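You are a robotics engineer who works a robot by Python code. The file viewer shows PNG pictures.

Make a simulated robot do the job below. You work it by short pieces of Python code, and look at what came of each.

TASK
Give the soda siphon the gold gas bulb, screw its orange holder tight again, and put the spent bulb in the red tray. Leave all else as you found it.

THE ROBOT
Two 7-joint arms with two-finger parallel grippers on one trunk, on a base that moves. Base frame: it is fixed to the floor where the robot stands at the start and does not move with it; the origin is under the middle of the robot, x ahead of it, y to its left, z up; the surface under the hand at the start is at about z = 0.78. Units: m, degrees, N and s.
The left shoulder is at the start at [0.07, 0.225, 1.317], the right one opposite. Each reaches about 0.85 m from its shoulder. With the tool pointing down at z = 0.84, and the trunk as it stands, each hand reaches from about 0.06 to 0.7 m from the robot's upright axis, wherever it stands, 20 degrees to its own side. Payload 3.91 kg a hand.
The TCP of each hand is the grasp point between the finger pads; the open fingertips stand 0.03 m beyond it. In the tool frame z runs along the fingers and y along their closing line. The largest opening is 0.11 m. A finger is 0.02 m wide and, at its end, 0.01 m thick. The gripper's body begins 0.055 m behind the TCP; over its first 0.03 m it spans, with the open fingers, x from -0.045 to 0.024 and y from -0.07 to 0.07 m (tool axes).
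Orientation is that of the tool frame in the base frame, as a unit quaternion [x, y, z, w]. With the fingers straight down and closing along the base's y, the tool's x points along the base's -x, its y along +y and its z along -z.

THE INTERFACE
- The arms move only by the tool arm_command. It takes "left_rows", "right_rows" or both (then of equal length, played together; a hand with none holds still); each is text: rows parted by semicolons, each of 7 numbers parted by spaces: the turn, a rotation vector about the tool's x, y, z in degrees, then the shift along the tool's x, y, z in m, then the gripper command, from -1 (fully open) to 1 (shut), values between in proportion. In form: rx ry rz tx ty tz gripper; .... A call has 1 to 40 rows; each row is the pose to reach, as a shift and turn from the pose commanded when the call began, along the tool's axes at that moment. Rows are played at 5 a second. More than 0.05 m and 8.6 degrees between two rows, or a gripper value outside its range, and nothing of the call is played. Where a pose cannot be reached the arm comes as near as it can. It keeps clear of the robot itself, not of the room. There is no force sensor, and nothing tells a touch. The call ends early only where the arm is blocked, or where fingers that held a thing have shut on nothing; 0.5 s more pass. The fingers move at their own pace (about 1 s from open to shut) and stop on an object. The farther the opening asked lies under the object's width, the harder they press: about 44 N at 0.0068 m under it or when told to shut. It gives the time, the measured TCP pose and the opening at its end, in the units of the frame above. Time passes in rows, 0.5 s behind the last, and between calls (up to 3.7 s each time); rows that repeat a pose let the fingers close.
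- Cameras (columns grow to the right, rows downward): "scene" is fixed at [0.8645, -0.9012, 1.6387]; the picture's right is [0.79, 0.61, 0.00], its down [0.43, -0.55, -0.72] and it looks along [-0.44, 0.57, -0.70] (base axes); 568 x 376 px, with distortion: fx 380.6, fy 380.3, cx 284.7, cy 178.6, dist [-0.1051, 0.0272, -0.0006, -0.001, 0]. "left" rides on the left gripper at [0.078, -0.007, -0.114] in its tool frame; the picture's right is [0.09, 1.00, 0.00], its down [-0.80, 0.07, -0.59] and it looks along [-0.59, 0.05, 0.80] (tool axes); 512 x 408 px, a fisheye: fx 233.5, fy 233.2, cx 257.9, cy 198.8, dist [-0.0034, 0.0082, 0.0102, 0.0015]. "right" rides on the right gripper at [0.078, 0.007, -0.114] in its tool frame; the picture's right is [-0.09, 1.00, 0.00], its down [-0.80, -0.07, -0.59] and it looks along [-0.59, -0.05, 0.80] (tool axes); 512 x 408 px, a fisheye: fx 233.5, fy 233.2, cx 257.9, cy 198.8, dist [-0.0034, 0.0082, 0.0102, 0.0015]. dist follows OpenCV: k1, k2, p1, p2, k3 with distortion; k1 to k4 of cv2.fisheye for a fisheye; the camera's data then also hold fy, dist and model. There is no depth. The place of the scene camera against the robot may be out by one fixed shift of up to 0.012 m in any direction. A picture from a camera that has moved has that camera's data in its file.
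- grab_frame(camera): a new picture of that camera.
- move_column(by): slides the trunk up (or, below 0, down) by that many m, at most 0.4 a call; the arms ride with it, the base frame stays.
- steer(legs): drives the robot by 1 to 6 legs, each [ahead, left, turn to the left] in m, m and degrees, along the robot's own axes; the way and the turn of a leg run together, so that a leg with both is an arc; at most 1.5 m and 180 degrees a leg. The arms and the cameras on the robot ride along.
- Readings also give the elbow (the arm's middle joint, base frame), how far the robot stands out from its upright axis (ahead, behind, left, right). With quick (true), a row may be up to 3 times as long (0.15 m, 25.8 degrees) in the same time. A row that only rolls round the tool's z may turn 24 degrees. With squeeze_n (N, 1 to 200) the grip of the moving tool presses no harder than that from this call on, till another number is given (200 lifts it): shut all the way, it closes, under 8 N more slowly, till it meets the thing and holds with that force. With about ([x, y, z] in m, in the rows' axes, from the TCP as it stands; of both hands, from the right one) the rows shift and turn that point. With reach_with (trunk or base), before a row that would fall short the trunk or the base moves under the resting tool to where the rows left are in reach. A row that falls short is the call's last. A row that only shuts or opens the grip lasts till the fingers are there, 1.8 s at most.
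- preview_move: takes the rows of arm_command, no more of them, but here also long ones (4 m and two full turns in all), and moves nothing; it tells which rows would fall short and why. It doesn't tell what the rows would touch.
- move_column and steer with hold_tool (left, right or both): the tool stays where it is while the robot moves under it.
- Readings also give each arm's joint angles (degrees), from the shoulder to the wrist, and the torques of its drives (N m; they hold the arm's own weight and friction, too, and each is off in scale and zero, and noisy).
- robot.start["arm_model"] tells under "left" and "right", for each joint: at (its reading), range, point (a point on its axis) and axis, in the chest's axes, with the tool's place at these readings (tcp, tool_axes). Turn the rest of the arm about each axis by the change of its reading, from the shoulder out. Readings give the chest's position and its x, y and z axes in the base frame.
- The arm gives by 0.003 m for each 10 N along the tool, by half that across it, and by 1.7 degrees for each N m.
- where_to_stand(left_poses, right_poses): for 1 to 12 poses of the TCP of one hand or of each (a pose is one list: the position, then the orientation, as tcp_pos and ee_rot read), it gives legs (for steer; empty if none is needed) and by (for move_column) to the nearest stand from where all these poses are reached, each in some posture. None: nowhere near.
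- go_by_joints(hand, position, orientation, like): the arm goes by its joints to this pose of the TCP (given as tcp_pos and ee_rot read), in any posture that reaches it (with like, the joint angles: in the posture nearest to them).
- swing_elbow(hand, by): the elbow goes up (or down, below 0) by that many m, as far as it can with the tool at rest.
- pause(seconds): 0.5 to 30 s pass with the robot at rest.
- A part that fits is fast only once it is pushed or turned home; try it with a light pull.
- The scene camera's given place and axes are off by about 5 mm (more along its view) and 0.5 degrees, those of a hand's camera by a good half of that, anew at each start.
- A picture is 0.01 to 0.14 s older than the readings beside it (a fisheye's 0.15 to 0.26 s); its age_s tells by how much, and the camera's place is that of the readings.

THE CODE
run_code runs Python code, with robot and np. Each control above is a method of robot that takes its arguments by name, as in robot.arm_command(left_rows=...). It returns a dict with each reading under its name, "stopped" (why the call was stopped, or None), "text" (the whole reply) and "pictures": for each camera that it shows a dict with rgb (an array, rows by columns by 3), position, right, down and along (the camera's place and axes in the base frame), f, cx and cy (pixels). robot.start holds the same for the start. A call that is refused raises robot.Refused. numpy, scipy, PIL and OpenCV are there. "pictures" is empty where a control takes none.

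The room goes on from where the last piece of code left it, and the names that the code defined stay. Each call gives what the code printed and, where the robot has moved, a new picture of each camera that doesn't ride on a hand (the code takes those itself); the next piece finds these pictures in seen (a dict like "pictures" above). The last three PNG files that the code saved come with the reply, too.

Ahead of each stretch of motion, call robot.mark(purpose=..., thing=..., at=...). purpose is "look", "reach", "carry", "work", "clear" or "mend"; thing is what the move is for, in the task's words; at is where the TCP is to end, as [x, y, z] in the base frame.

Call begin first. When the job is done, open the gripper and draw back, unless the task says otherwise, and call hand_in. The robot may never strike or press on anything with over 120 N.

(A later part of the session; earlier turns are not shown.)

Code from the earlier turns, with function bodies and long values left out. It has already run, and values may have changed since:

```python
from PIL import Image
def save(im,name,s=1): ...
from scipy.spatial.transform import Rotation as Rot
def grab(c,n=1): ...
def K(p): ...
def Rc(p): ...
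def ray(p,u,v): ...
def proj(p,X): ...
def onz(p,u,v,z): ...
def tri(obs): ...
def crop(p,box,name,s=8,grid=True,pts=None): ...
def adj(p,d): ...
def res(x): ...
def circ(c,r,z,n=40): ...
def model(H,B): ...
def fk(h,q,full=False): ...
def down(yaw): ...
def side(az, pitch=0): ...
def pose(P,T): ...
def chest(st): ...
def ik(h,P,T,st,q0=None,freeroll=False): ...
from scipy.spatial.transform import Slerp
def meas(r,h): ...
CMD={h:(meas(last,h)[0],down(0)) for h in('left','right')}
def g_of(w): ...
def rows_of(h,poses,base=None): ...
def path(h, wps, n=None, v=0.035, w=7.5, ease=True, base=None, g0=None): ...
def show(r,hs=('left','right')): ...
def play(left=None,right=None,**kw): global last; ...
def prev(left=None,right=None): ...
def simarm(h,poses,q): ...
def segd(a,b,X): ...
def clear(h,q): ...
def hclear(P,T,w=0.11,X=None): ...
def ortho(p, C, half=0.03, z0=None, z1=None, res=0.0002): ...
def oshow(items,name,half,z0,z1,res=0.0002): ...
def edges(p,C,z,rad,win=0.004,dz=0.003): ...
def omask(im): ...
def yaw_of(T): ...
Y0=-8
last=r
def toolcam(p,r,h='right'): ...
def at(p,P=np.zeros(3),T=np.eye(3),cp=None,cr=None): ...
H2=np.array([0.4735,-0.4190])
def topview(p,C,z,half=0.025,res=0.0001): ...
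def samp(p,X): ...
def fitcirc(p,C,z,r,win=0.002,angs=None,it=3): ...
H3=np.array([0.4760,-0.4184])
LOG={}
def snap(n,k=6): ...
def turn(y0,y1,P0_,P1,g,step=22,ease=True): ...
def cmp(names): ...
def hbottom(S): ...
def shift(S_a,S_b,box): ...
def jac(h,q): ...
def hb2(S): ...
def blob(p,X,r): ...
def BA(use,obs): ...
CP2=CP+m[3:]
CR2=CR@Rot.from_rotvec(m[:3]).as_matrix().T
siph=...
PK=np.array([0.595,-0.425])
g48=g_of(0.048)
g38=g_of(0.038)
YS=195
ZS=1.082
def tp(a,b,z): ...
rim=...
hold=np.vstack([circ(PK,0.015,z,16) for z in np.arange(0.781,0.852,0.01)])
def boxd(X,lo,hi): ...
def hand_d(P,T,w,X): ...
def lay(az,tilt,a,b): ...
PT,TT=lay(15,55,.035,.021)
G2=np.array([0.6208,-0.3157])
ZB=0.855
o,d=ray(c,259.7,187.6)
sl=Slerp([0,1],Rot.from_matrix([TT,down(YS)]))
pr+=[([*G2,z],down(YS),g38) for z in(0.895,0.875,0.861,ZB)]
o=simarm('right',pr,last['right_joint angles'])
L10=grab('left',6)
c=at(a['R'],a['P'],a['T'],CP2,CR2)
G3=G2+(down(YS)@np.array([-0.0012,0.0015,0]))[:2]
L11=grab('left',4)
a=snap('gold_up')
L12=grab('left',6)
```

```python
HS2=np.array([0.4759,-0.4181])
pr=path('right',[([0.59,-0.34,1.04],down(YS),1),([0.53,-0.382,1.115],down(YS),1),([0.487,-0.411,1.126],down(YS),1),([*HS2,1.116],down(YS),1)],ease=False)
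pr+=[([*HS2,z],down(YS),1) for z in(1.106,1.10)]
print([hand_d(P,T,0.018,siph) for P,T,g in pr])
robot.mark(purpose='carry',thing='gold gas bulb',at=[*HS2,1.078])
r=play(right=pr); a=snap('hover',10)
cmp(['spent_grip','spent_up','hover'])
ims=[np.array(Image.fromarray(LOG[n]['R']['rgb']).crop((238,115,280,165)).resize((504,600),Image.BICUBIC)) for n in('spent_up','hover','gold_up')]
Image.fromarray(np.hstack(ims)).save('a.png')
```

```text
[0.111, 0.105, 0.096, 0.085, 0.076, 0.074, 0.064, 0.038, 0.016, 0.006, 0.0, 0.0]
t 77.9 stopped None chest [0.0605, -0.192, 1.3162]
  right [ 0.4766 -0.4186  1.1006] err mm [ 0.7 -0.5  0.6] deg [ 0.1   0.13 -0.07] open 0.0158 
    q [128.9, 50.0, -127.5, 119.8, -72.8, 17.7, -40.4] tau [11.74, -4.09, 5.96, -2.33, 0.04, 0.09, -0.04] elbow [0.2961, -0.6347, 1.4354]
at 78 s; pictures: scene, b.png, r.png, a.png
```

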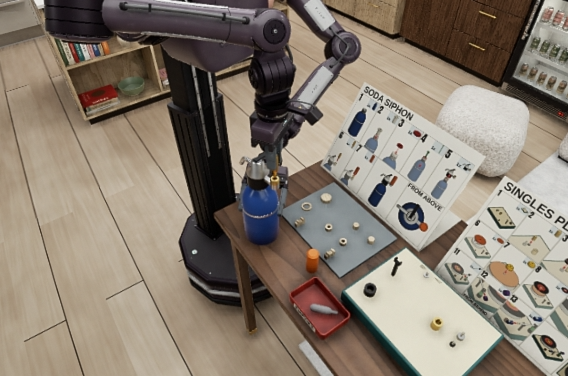

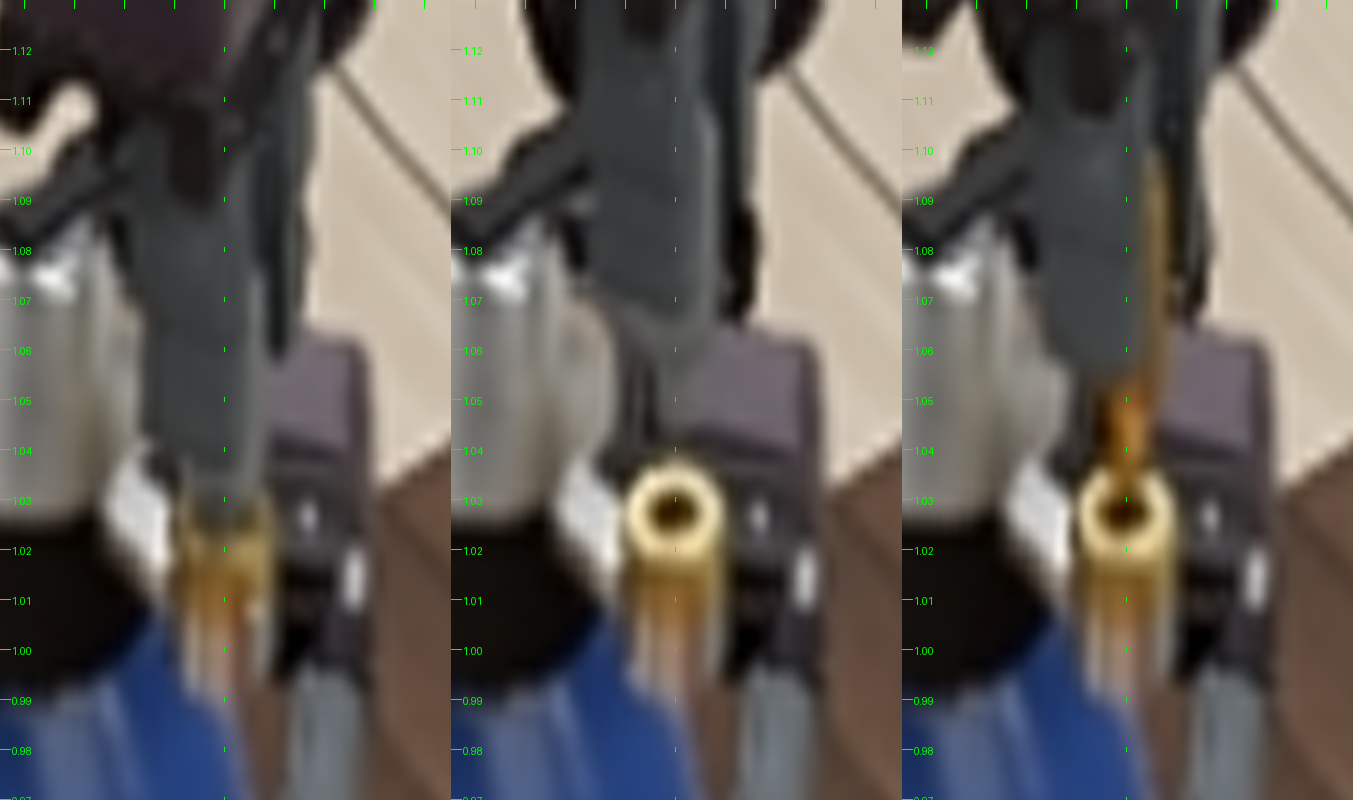

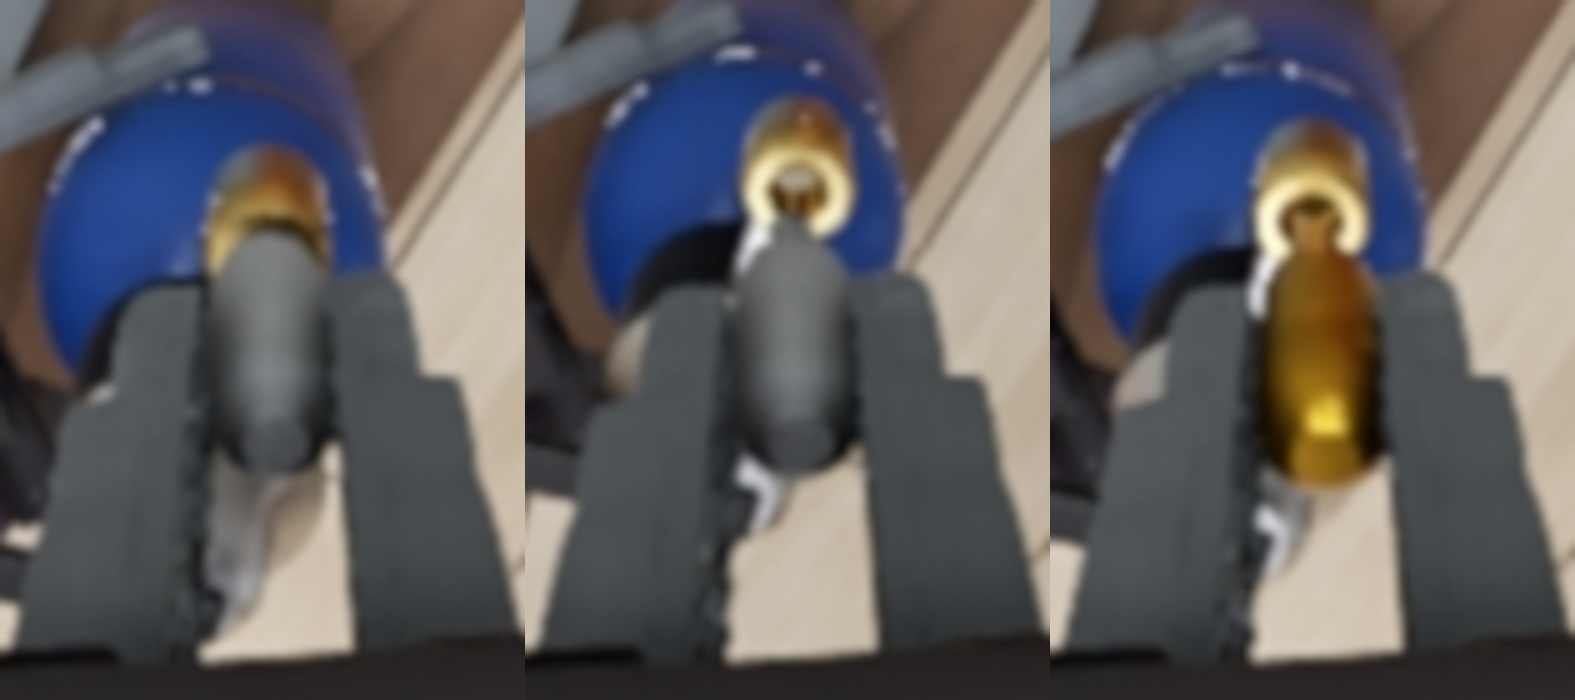

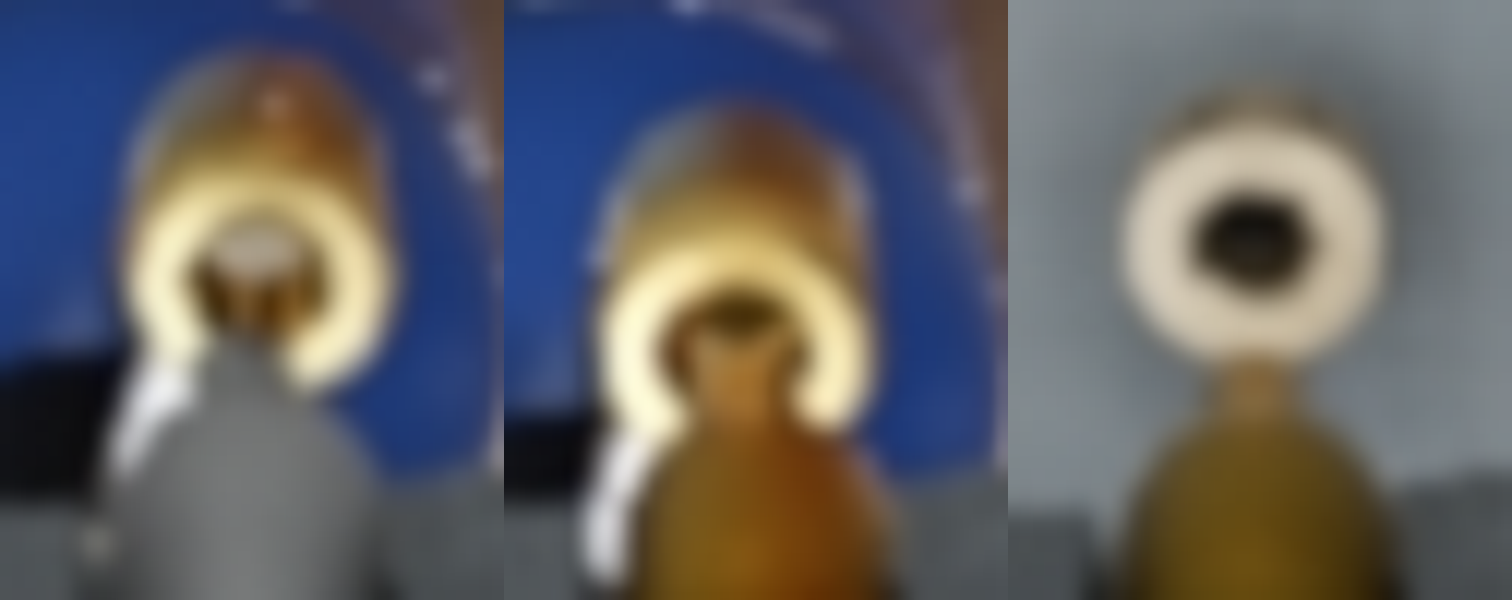

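```python
HS3=np.array([0.4757,-0.4172])
robot.mark(purpose='carry',thing='gold gas bulb',at=[*HS3,1.077])
r=play(right=[([*HS3,z],down(YS),1) for z in(1.095,1.09,1.085)]); snap('in1')
if r['right_tcp_pos'][2]<1.087 and r['right_joint torques'][0]>10:
    r=play(right=[([*HS3,z],down(YS),1) for z in(1.081,1.077)]); snap('in2')
    cmp(['spent_grip','in1','in2'])
else: cmp(['spent_grip','hover','in1'])
```

```text
t 78.8 stopped None chest [0.0604, -0.1923, 1.3162]
  right [ 0.4763 -0.4181  1.0849] err mm [ 0.6 -0.9 -0.1] deg [ 0.07  0.36 -0.07] open 0.0158 
    q [126.8, 49.6, -128.0, 119.6, -71.4, 15.7, -40.0] tau [12.25, -3.8, 6.43, -1.68, 0.44, -0.04, -0.03] elbow [0.2989, -0.6323, 1.4319]
t 79.5 stopped None chest [0.06, -0.1921, 1.3164]
  right [ 0.4756 -0.4166  1.0783] err mm [-0.1  0.6  1.3] deg [ 0.    0.   -0.07] open 0.0158 
    q [125.9, 49.4, -128.1, 119.6, -70.9, 14.8, -39.8] tau [9.59, -4.08, 4.69, -1.33, 0.77, 0.08, -0.02] elbow [0.3038, -0.6313, 1.43]
at 80 s; pictures: scene, b.png, r.png
```

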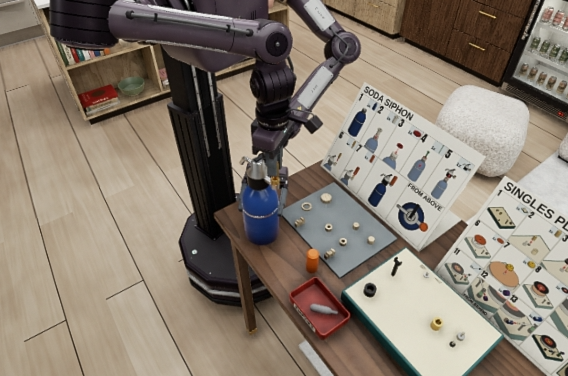

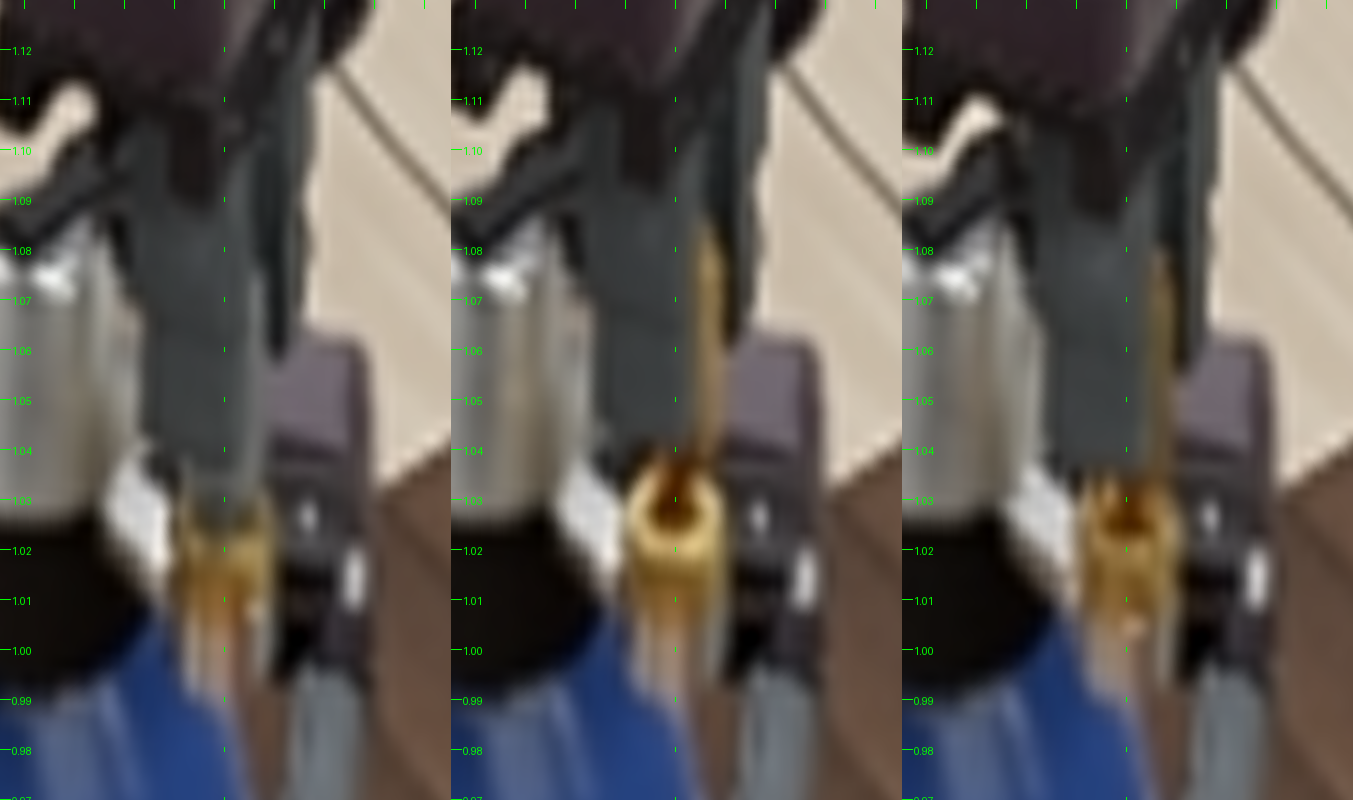

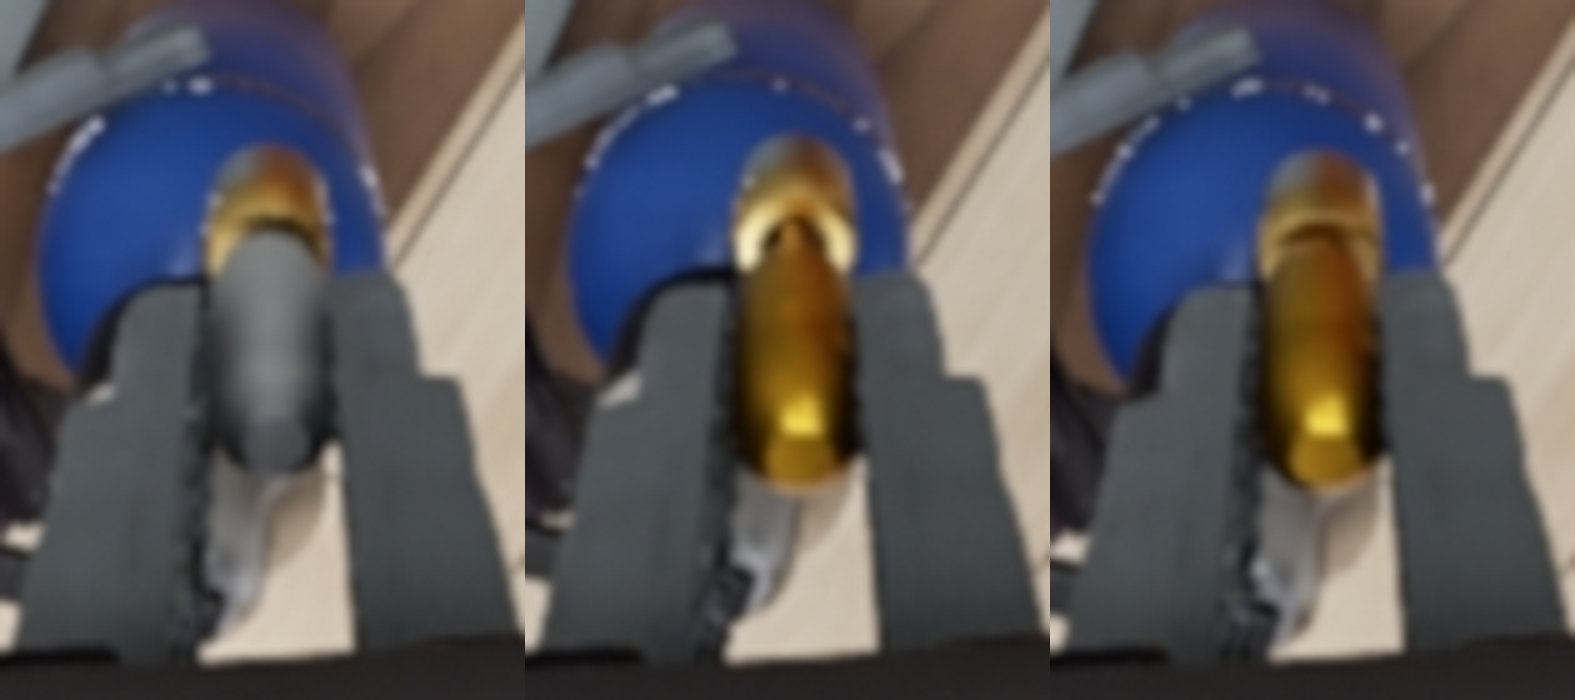

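```python
robot.mark(purpose='work',thing='gold gas bulb',at=[*HS3,1.073])
r=play(right=[([*HS3,z],down(YS),1) for z in(1.0745,1.0725)]); snap('press')
r=play(right=[([*HS3,z],down(YS),1) for z in(1.077,1.0793)]); snap('pull')
cmp(['in2','press','pull'])
for n in['in1','press','pull','spent_grip']: print(n,'hand',shift(LOG['in2']['S'],LOG[n]['S'],(250,115,295,150)),'collar',shift(LOG['in2']['S'],LOG[n]['S'],(244,175,264,200)),'socket in hand cam',shift(LOG['in2']['R'],LOG[n]['R'],(240,120,275,140))/2.3)
```

```text
t 80.3 stopped None chest [0.0583, -0.1924, 1.3172]
  right [ 0.4769 -0.417   1.0802] err mm [1.2 0.2 7.7] deg [-0.13  0.1  -0.18] open 0.0158 
    q [125.6, 49.1, -128.0, 119.1, -70.9, 14.8, -39.9] tau [6.92, -4.07, 2.8, -0.87, 1.12, 0.04, -0.08] elbow [0.2995, -0.6321, 1.4269]
t 81.1 stopped None chest [0.0598, -0.1917, 1.3177]
  right [ 0.4748 -0.4171  1.079 ] err mm [-0.9  0.1 -0.3] deg [-0.03  0.23 -0.07] open 0.0158 
    q [125.9, 49.5, -127.9, 119.5, -71.1, 15.0, -39.9] tau [12.79, -3.06, 6.28, -1.65, 0.61, -0.06, -0.02] elbow [0.3027, -0.6321, 1.4284]
in1 hand [-0.45 -5.44] collar [-0.22  0.06] socket in hand cam [-0.63478261 -3.30869565]
press hand [ 0.97 -0.16] collar [0.68 0.12] socket in hand cam [-0.09130435  0.48695652]
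pull hand [0.48 0.06] collar [ 0.01 -0.04] socket in hand cam [0.00869565 0.10434783]
spent_grip hand [-0.88 -2.44] collar [-0.24  0.01] socket in hand cam [-0.27391304 -1.26086957]
at 81 s; pictures: scene, b.png, r.png
```

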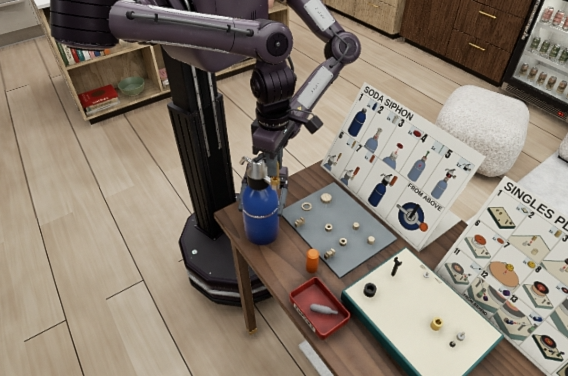

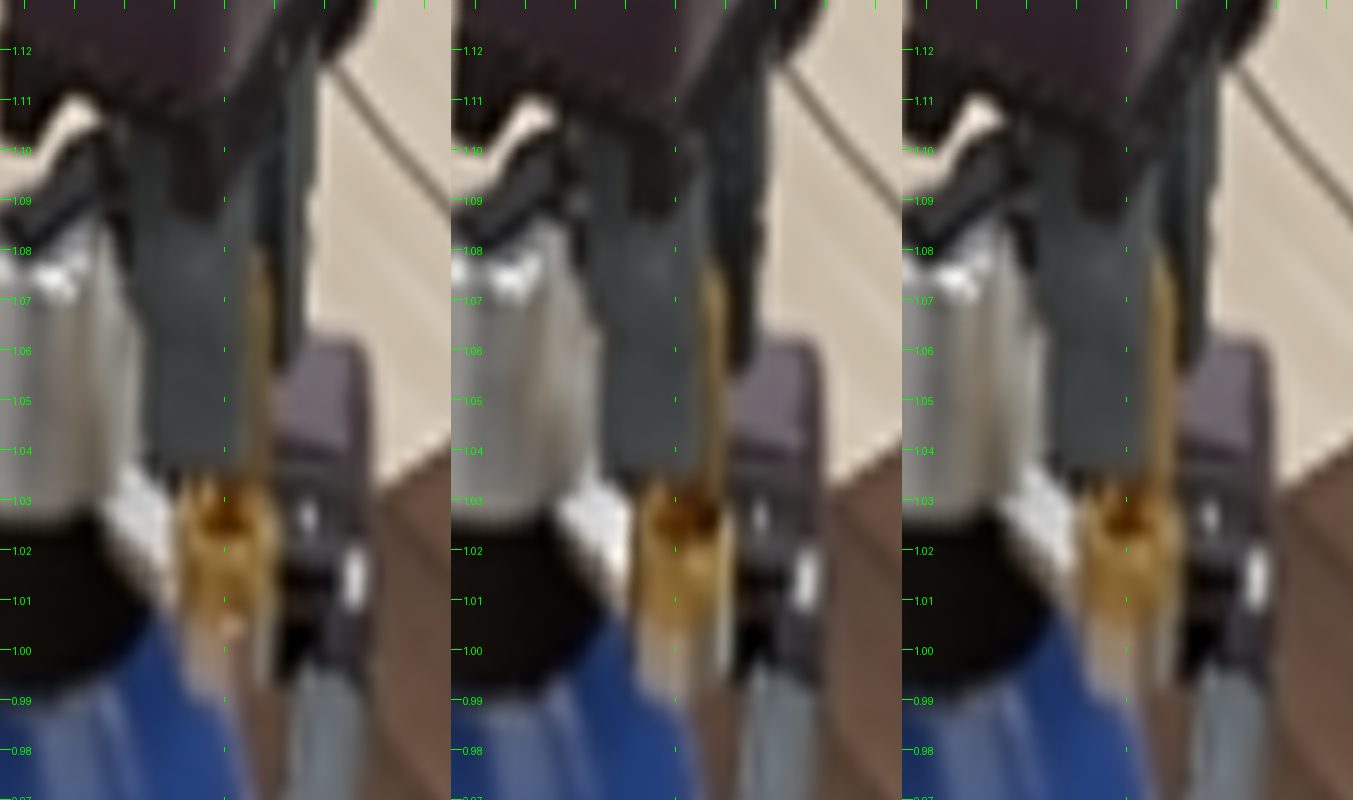

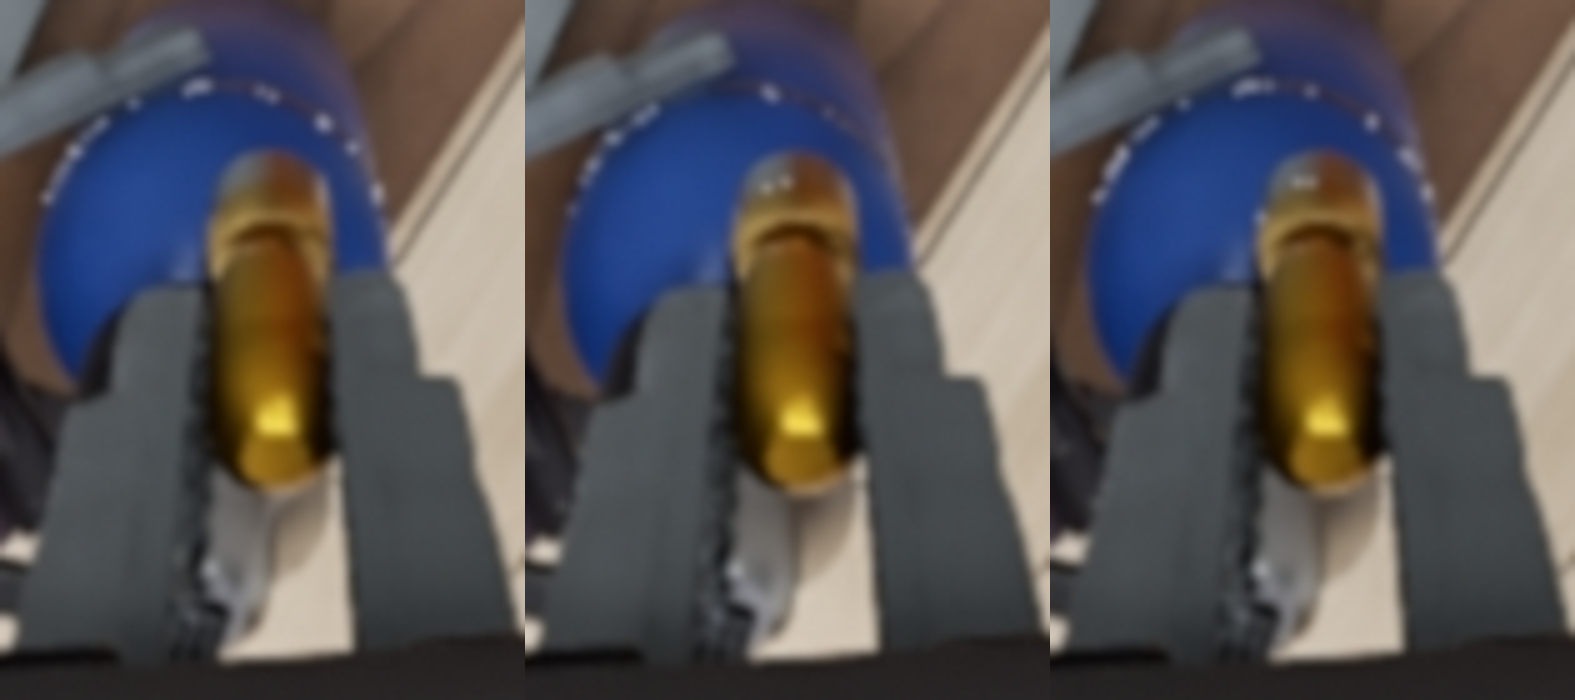

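```python
YH=235; ZP=0.8355
robot.mark(purpose='clear',thing='gold gas bulb',at=[*HS3,1.125])
r=play(right=[(*CMD['right'],g38)]+[([*HS3,z],down(YS),g38) for z in(1.095,1.125)]); snap('gold_in')
robot.mark(purpose='reach',thing='orange holder',at=[*PK,ZP])
pr=path('right',[([0.54,-0.421,1.13],down(205),g48),([0.60,-0.425,1.05],down(222),g48),([*PK,0.91],down(YH),g48)],ease=False)
pr+=[([*PK,z],down(YH),g48) for z in(0.885,0.86,0.843,ZP)]
print([hand_d(P,T,0.048,siph) for P,T,g in pr],hand_d(np.array([*PK,ZP]),down(YH),0.048,rim))
r=play(right=pr); a=snap('hold2'); L13=grab('left',6)
c=at(a['R'],a['P'],a['T'],CP2,CR2)
crop(c,(190,90,330,250),'r.png',6,pts=proj(c,np.vstack([circ(PK,0.011,0.851),circ(PK,0.015,0.781)])))
oshow([(L13,PK),(a['S'],PK)],'b.png',0.05,0.765,0.88,0.00016)
oshow([(LOG['lift']['S'],H2),(LOG['gold_in']['S'],H2)],'c.png',0.04,0.98,1.11,0.0002)
print(fitcirc(c,PK,0.851,0.011))
```

```text
t 82.6 stopped None chest [0.0596, -0.1914, 1.3172]
  right [ 0.476  -0.4174  1.1259] err mm [ 0.3 -0.2  0.9] deg [ 0.08  0.24 -0.07] open 0.0378 
    q [132.2, 49.5, -125.9, 119.6, -75.5, 21.6, -40.4] tau [11.48, -4.26, 5.58, -2.73, 0.1, 0.1, -0.11] elbow [0.286, -0.6297, 1.4461]
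[0.025, 0.043, 0.059, 0.075, 0.058, 0.051, 0.047, 0.043, 0.038, 0.038, 0.048, 0.055, 0.055] 0.002
t 85.5 stopped None chest [0.0616, -0.1909, 1.3164]
  right [ 0.595  -0.4234  0.8368] err mm [0.  1.6 1.3] deg [0.2  0.11 0.03] open 0.0479 
    q [84.4, 28.1, -127.1, 69.2, -50.7, 8.3, -99.3] tau [16.78, -0.19, 4.87, -1.48, 0.1, 0.02, -0.01] elbow [0.3955, -0.5421, 1.2801]
(array([ 0.59578109, -0.42614049]), np.float64(0.010938630277881221), np.float64(0.15387002976437972))
at 86 s; pictures: scene, r.png, b.png, c.png
```

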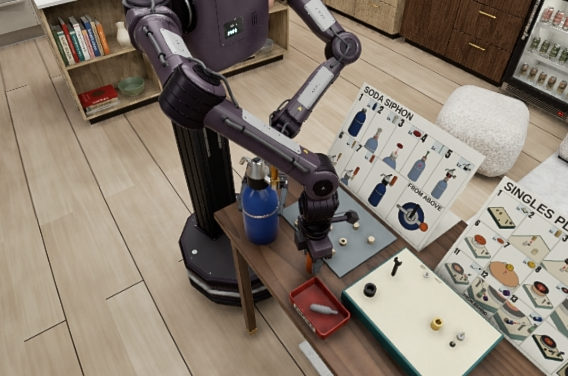

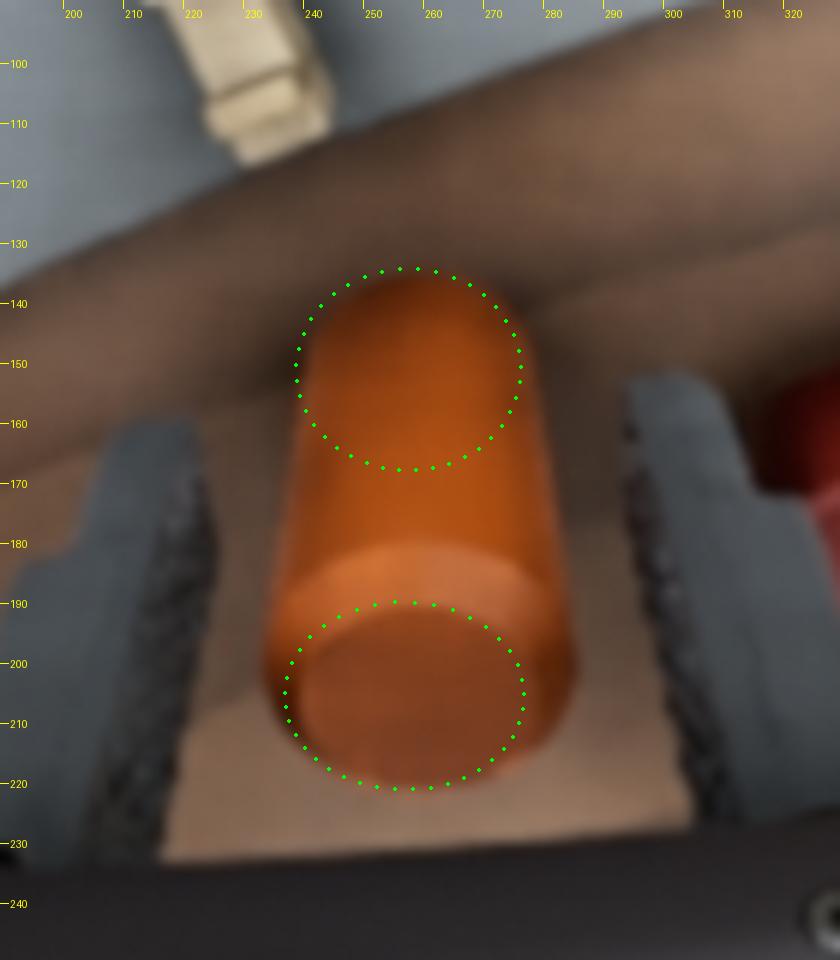

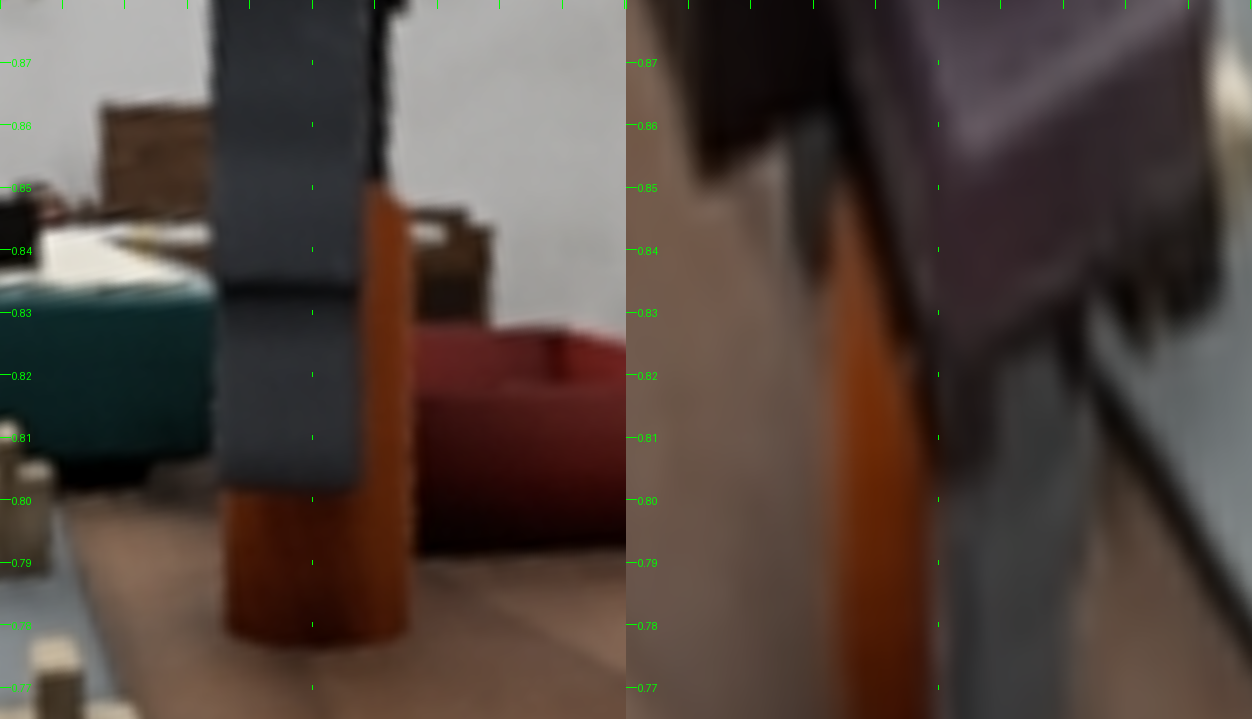

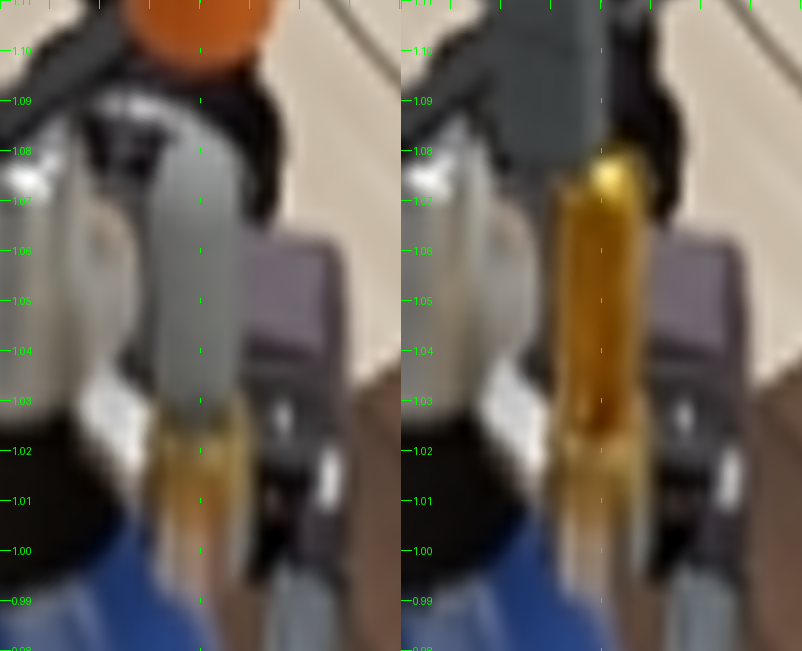

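```python
PK2=PK+[-0.0003,-0.0013]
robot.mark(purpose='reach',thing='orange holder',at=[*PK2,ZP])
r=play(right=[([*PK2,ZP],down(YH),g_of(0.04)),([*PK2,ZP],down(YH),1)]); snap('hold_grip')
Y1=318
robot.mark(purpose='carry',thing='orange holder',at=[*H3,1.078])
pr=path('right',[([0.598,-0.426,0.90],down(YH+2),1),([0.603,-0.426,1.05],down(262),1),([0.56,-0.423,1.145],down(290),1),([0.495,-0.4195,1.168],down(313),1),([*H3,1.16],down(Y1),1)])
pr+=[([*H3,z],down(Y1),1) for z in(1.15,1.142)]
print(len(pr),[hand_d(P,T,0.03,siph) for P,T,g in pr])
r=play(right=pr); a=snap('hover_h',8)
cmp(['lift','w326','hold_grip','hover_h'])
oshow([(LOG[n]['S'],H2) for n in ['w326','hover_h']],'b.png',0.045,0.98,1.17,0.0002)
```

```text
t 86.7 stopped None chest [0.0615, -0.1909, 1.3164]
  right [ 0.5955 -0.4247  0.8362] err mm [0.8 1.6 0.7] deg [0.1  0.05 0.03] open 0.0286 
    q [84.4, 28.2, -127.1, 69.1, -50.6, 8.3, -99.4] tau [17.05, 0.09, 4.56, -0.71, 0.09, 0.04, -0.03] elbow [0.3955, -0.5421, 1.2801]
17 [0.053, 0.039, 0.038, 0.039, 0.041, 0.045, 0.055, 0.072, 0.066, 0.057, 0.053, 0.053, 0.056, 0.057, 0.05, 0.04, 0.032]
t 90.6 stopped None chest [0.0612, -0.192, 1.3157]
  right [ 0.4758 -0.4184  1.1434] err mm [-0.2  0.   1.4] deg [-0.21  0.08  0.16] open 0.0286 
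    q [138.7, 47.7, -130.6, 120.1, -73.4, 25.5, -163.2] tau [12.0, -3.7, 5.84, -2.78, -0.03, 0.01, -0.01] elbow [0.2787, -0.6303, 1.4684]
at 91 s; pictures: scene, b.png
```

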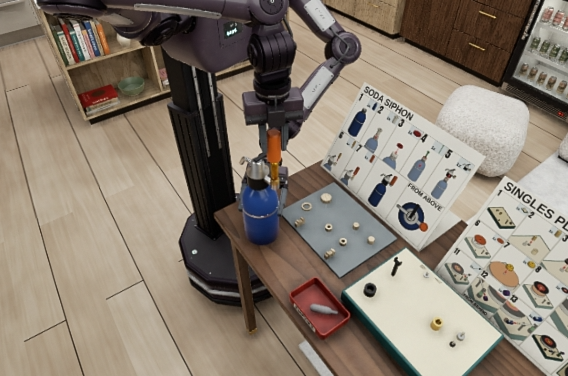

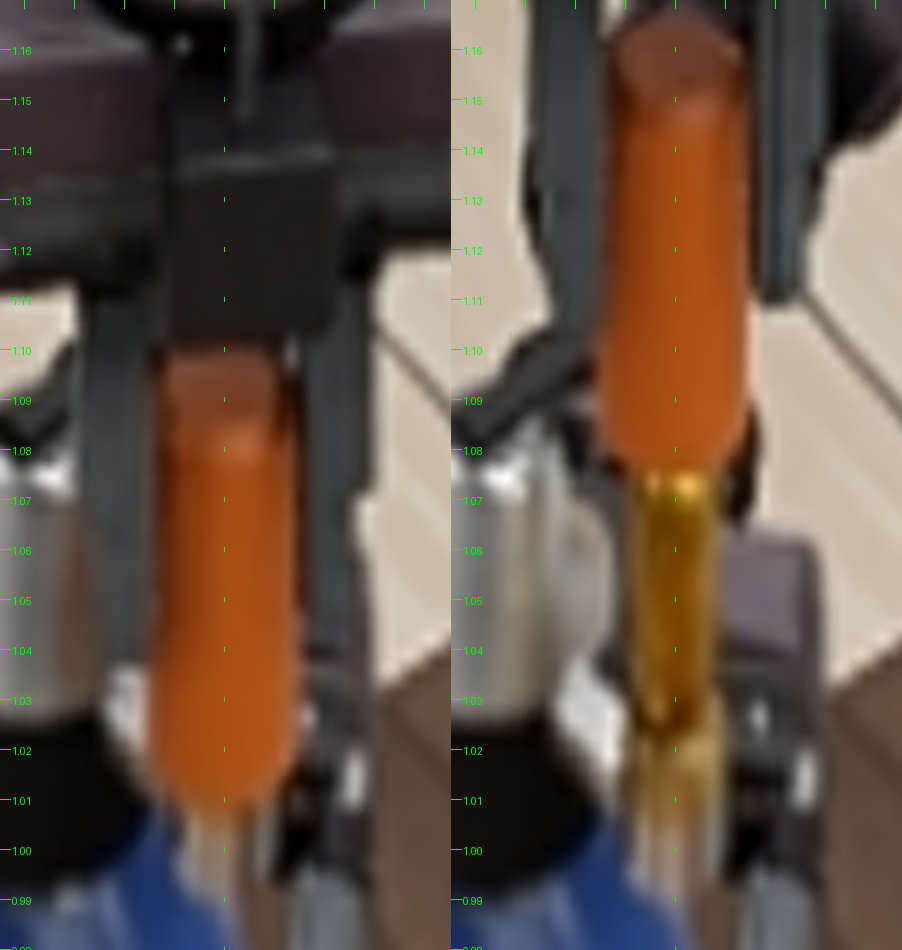

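```python
ims=[np.array(Image.fromarray(LOG[n]['R']['rgb']).crop((215,90,300,235)).resize((425,725),Image.BICUBIC)) for n in ['lift','w326','hover_h']]
Image.fromarray(np.hstack(ims)).save('r2.png')
for n in ['grip','u180','w326','grip4','lift','park','hold_grip','hover_h']:
    c=at(LOG[n]['R'],np.array([0,0,1.]),down(0),CP2,CR2); C,r_,e_=fitcirc(c,[0,0],1.0152,0.011); print(n,(C*1000).round(1),round(r_*1000,2))
```

```text
grip [-0.8  0.9] 11.25
u180 [-1.   0.9] 10.99
w326 [0.  0.9] 11.23
grip4 [1.4 0.8] 11.47
lift [1.2 0.8] 11.15
park [1.2 0.9] 11.09
hold_grip [0.7 0.7] 11.19
hover_h [0.7 0.9] 11.2
at 91 s; pictures: r2.png
```

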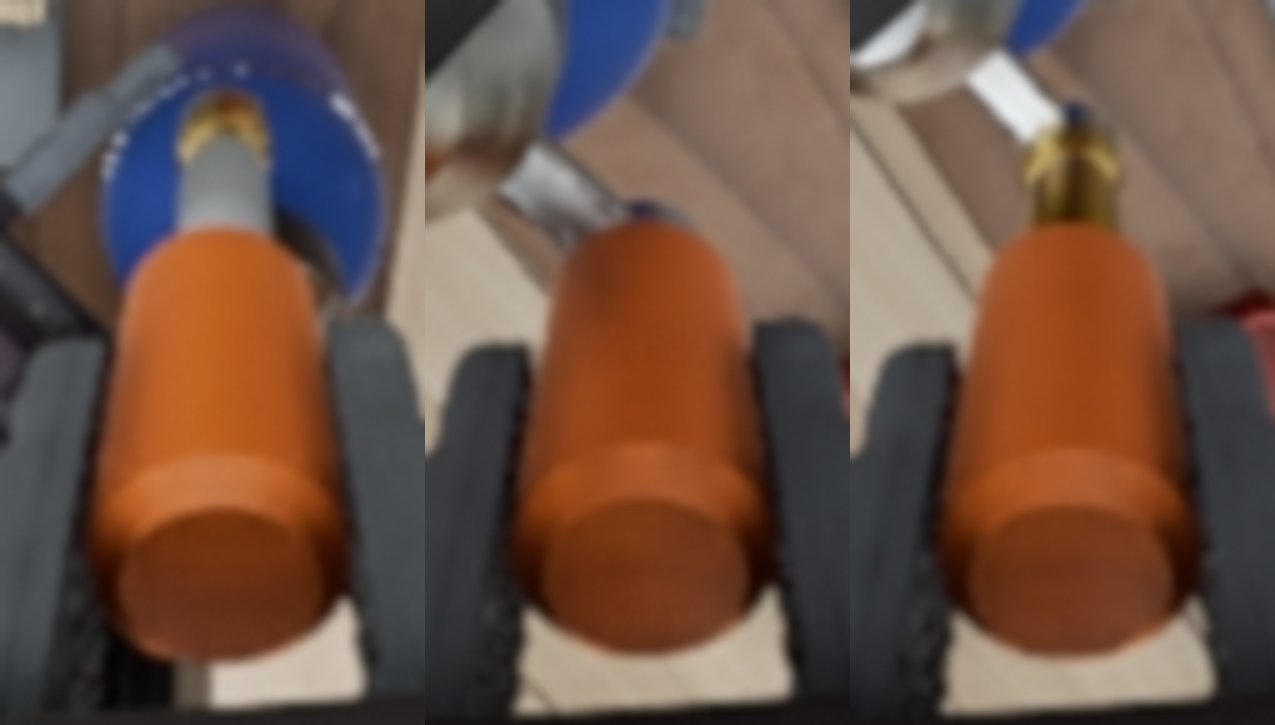

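```python
H4=np.array([0.4758,-0.4180])
robot.mark(purpose='carry',thing='orange holder',at=[*H4,1.076])
r=play(right=[([*H4,z],down(Y1),1) for z in(1.134,1.124,1.108,1.094,1.086)]); snap('d1',4)
if r['right_tcp_pos'][2]<1.0885 and r['right_joint torques'][0]>10:
    r=play(right=[([*H4,z],down(Y1),1) for z in(1.081,1.078,1.076)]); snap('d2')
    cmp(['w326','d1','d2'])
    print('hand',shift(LOG['w326']['S'],LOG['d2']['S'],(245,125,295,152)),'collar',shift(LOG['grip']['S'],LOG['d2']['S'],(244,175,264,200)))
else: cmp(['w326','d1'])
```

```text
t 92.0 stopped None chest [0.0613, -0.1921, 1.3158]
  right [ 0.4767 -0.4175  1.0863] err mm [0.9 0.5 0.3] deg [-0.11  0.04  0.06] open 0.0286 
    q [131.9, 47.1, -134.1, 120.4, -67.1, 17.7, -161.9] tau [11.62, -4.16, 5.85, -2.04, 0.06, 0.08, -0.02] elbow [0.2964, -0.6229, 1.4485]
t 93.0 stopped None chest [0.0599, -0.1925, 1.3152]
  right [ 0.4755 -0.4178  1.0779] err mm [-0.3  0.2  1.9] deg [-0.07  0.15  0.06] open 0.0286 
    q [127.8, 48.4, -130.8, 119.7, -69.0, 15.5, -162.6] tau [9.55, -4.06, 4.41, -1.2, 0.46, 0.18, -0.01] elbow [0.3017, -0.6279, 1.4351]
hand [-0.17 -1.14] collar [0.19 0.29]
at 93 s; pictures: scene, b.png, r.png
```

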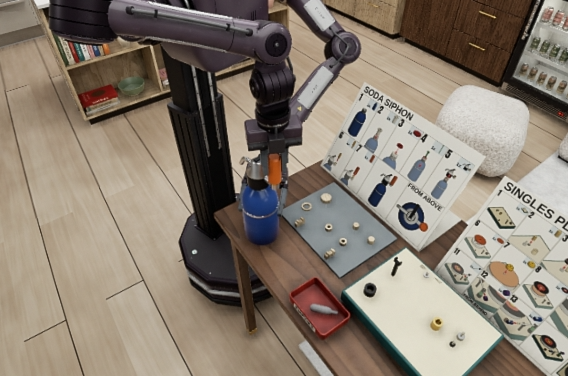

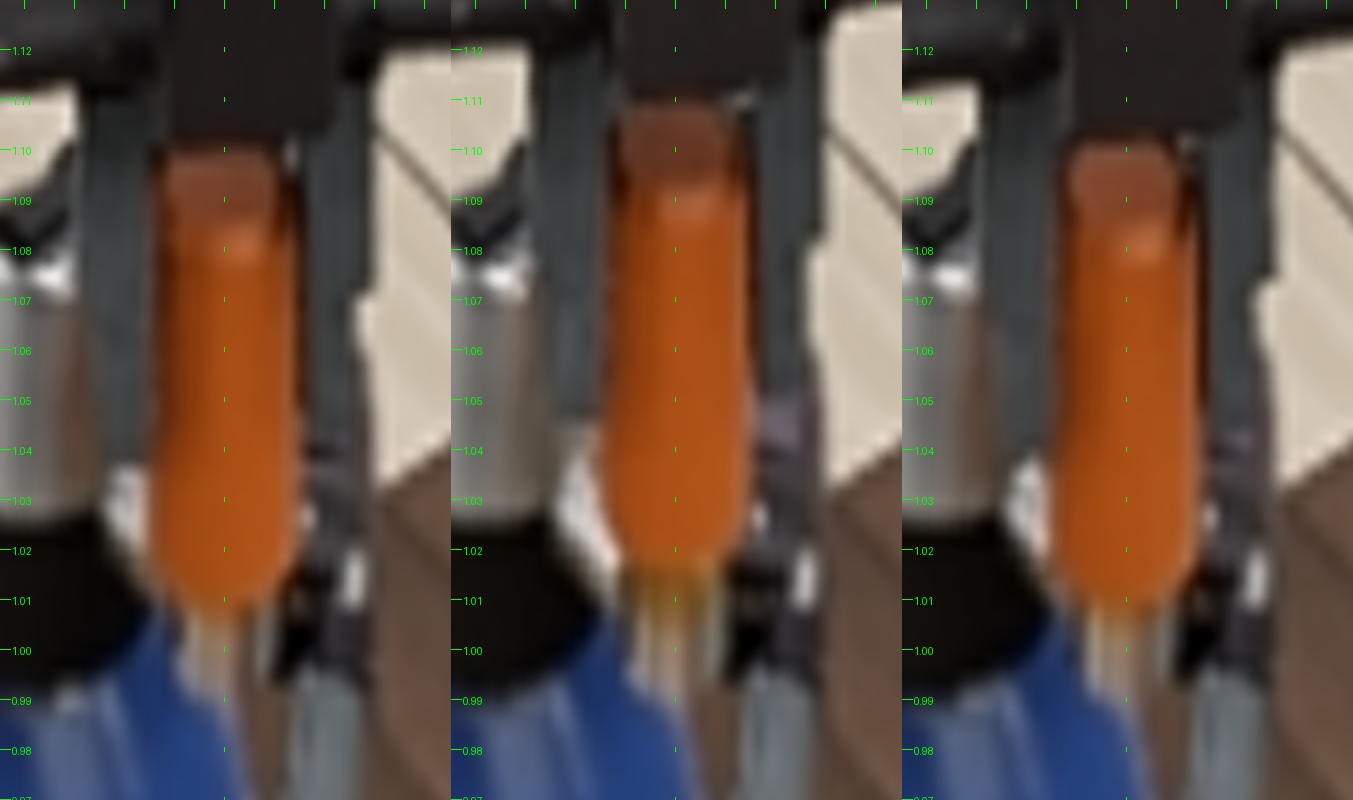

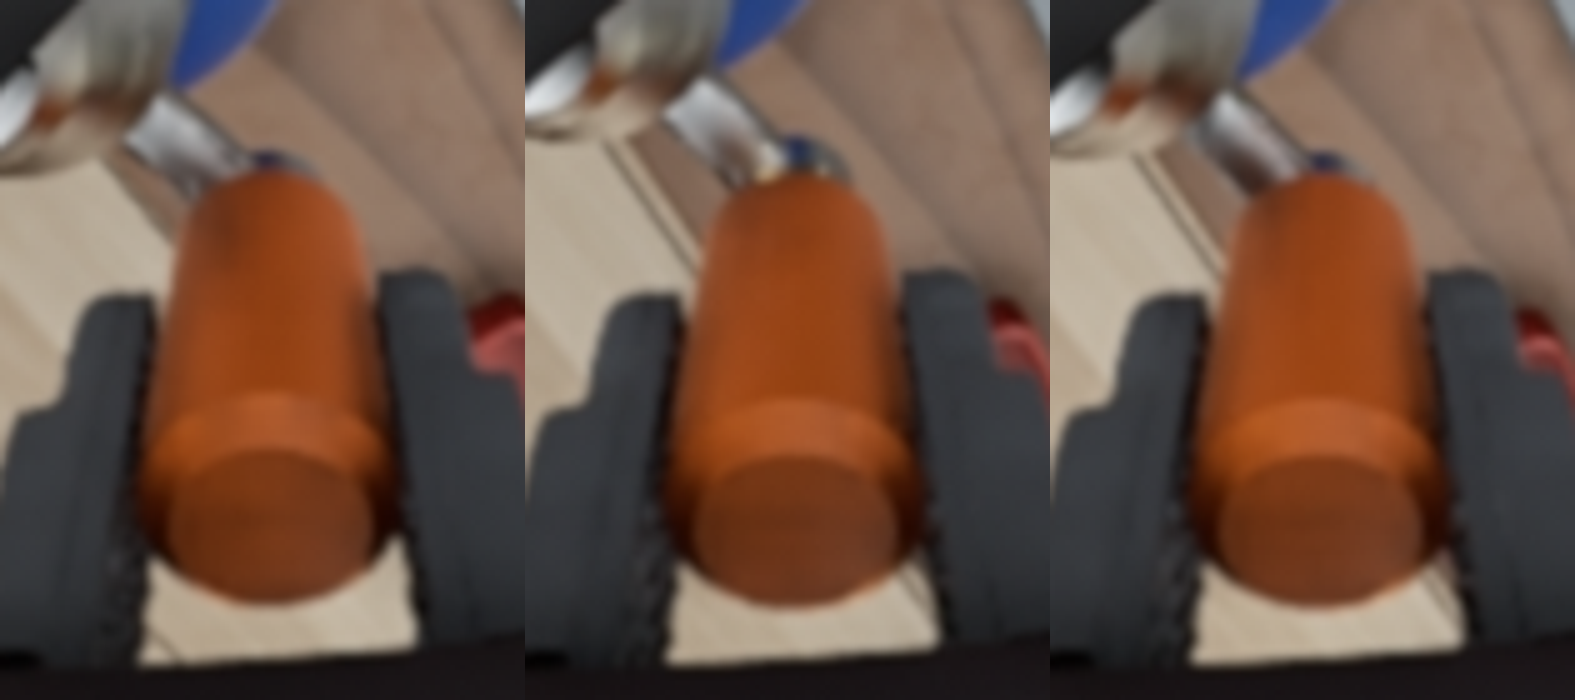

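```python
robot.mark(purpose='work',thing='orange holder',at=[*H4,1.0745])
r=play(right=turn(Y1,Y0,[*H4,1.076],[*H4,1.0745],1,step=22)); snap('s1'); show(r,['left'])
r=play(right=[([*H4,1.0795],down(Y0),1)]); snap('s1pull')
cmp(['grip3','s1','s1pull'])
for n in['grip2','grip3','grip4','s1','s1pull']: print(n,'hand',shift(LOG['grip']['S'],LOG[n]['S'],(245,125,295,152)),'collar',shift(LOG['grip']['S'],LOG[n]['S'],(244,175,264,200)),hb2(LOG[n]['S']))
```

```text
t 96.5 stopped None chest [0.06, -0.1924, 1.3147]
  right [ 0.4762 -0.4183  1.0765] err mm [ 0.4 -0.3  2. ] deg [-0.11  0.12  0.09] open 0.0286 
    q [117.7, 52.5, -118.3, 118.5, -77.3, 11.6, 161.2] tau [10.46, -2.4, 5.37, -1.08, 0.41, 0.08, -0.01] elbow [0.3078, -0.6433, 1.3994]
t 96.5 stopped None chest [0.06, -0.1924, 1.3147]
  left [ 0.4123 -0.3975  0.8864] err mm [-1.5  2.8 -0.6] deg [ 0.2   0.12 -0.08] open 0.0921 
    q [49.4, 10.6, -119.1, 88.2, 30.4, -21.7, 55.2] tau [10.02, -3.75, 8.45, 6.58, 1.54, 0.74, 0.01] elbow [0.3454, 0.0734, 1.1153]
t 96.8 stopped None chest [0.0616, -0.1922, 1.3166]
  right [ 0.476  -0.4184  1.0766] err mm [ 0.2 -0.4 -2.9] deg [-0.11  0.01 -0.02] open 0.0286 
    q [117.7, 52.7, -118.2, 118.7, -77.3, 11.6, 161.3] tau [14.34, -2.44, 7.88, -1.46, 0.07, 0.14, 0.03] elbow [0.3026, -0.6431, 1.4004]
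grip2 hand [-0.24 -0.05] collar [-0.16  0.29] 1.0046
grip3 hand [-0.95 -1.03] collar [-0.12  0.29] 1.0056
grip4 hand [-0.81 -2.96] collar [0.38 0.34] 1.0058
s1 hand [ 0.18 -2.61] collar [0.41 0.18] 1.0058
s1pull hand [-0.21 -2.76] collar [0.31 0.33] 1.0058
at 97 s; pictures: scene, b.png, r.png
```

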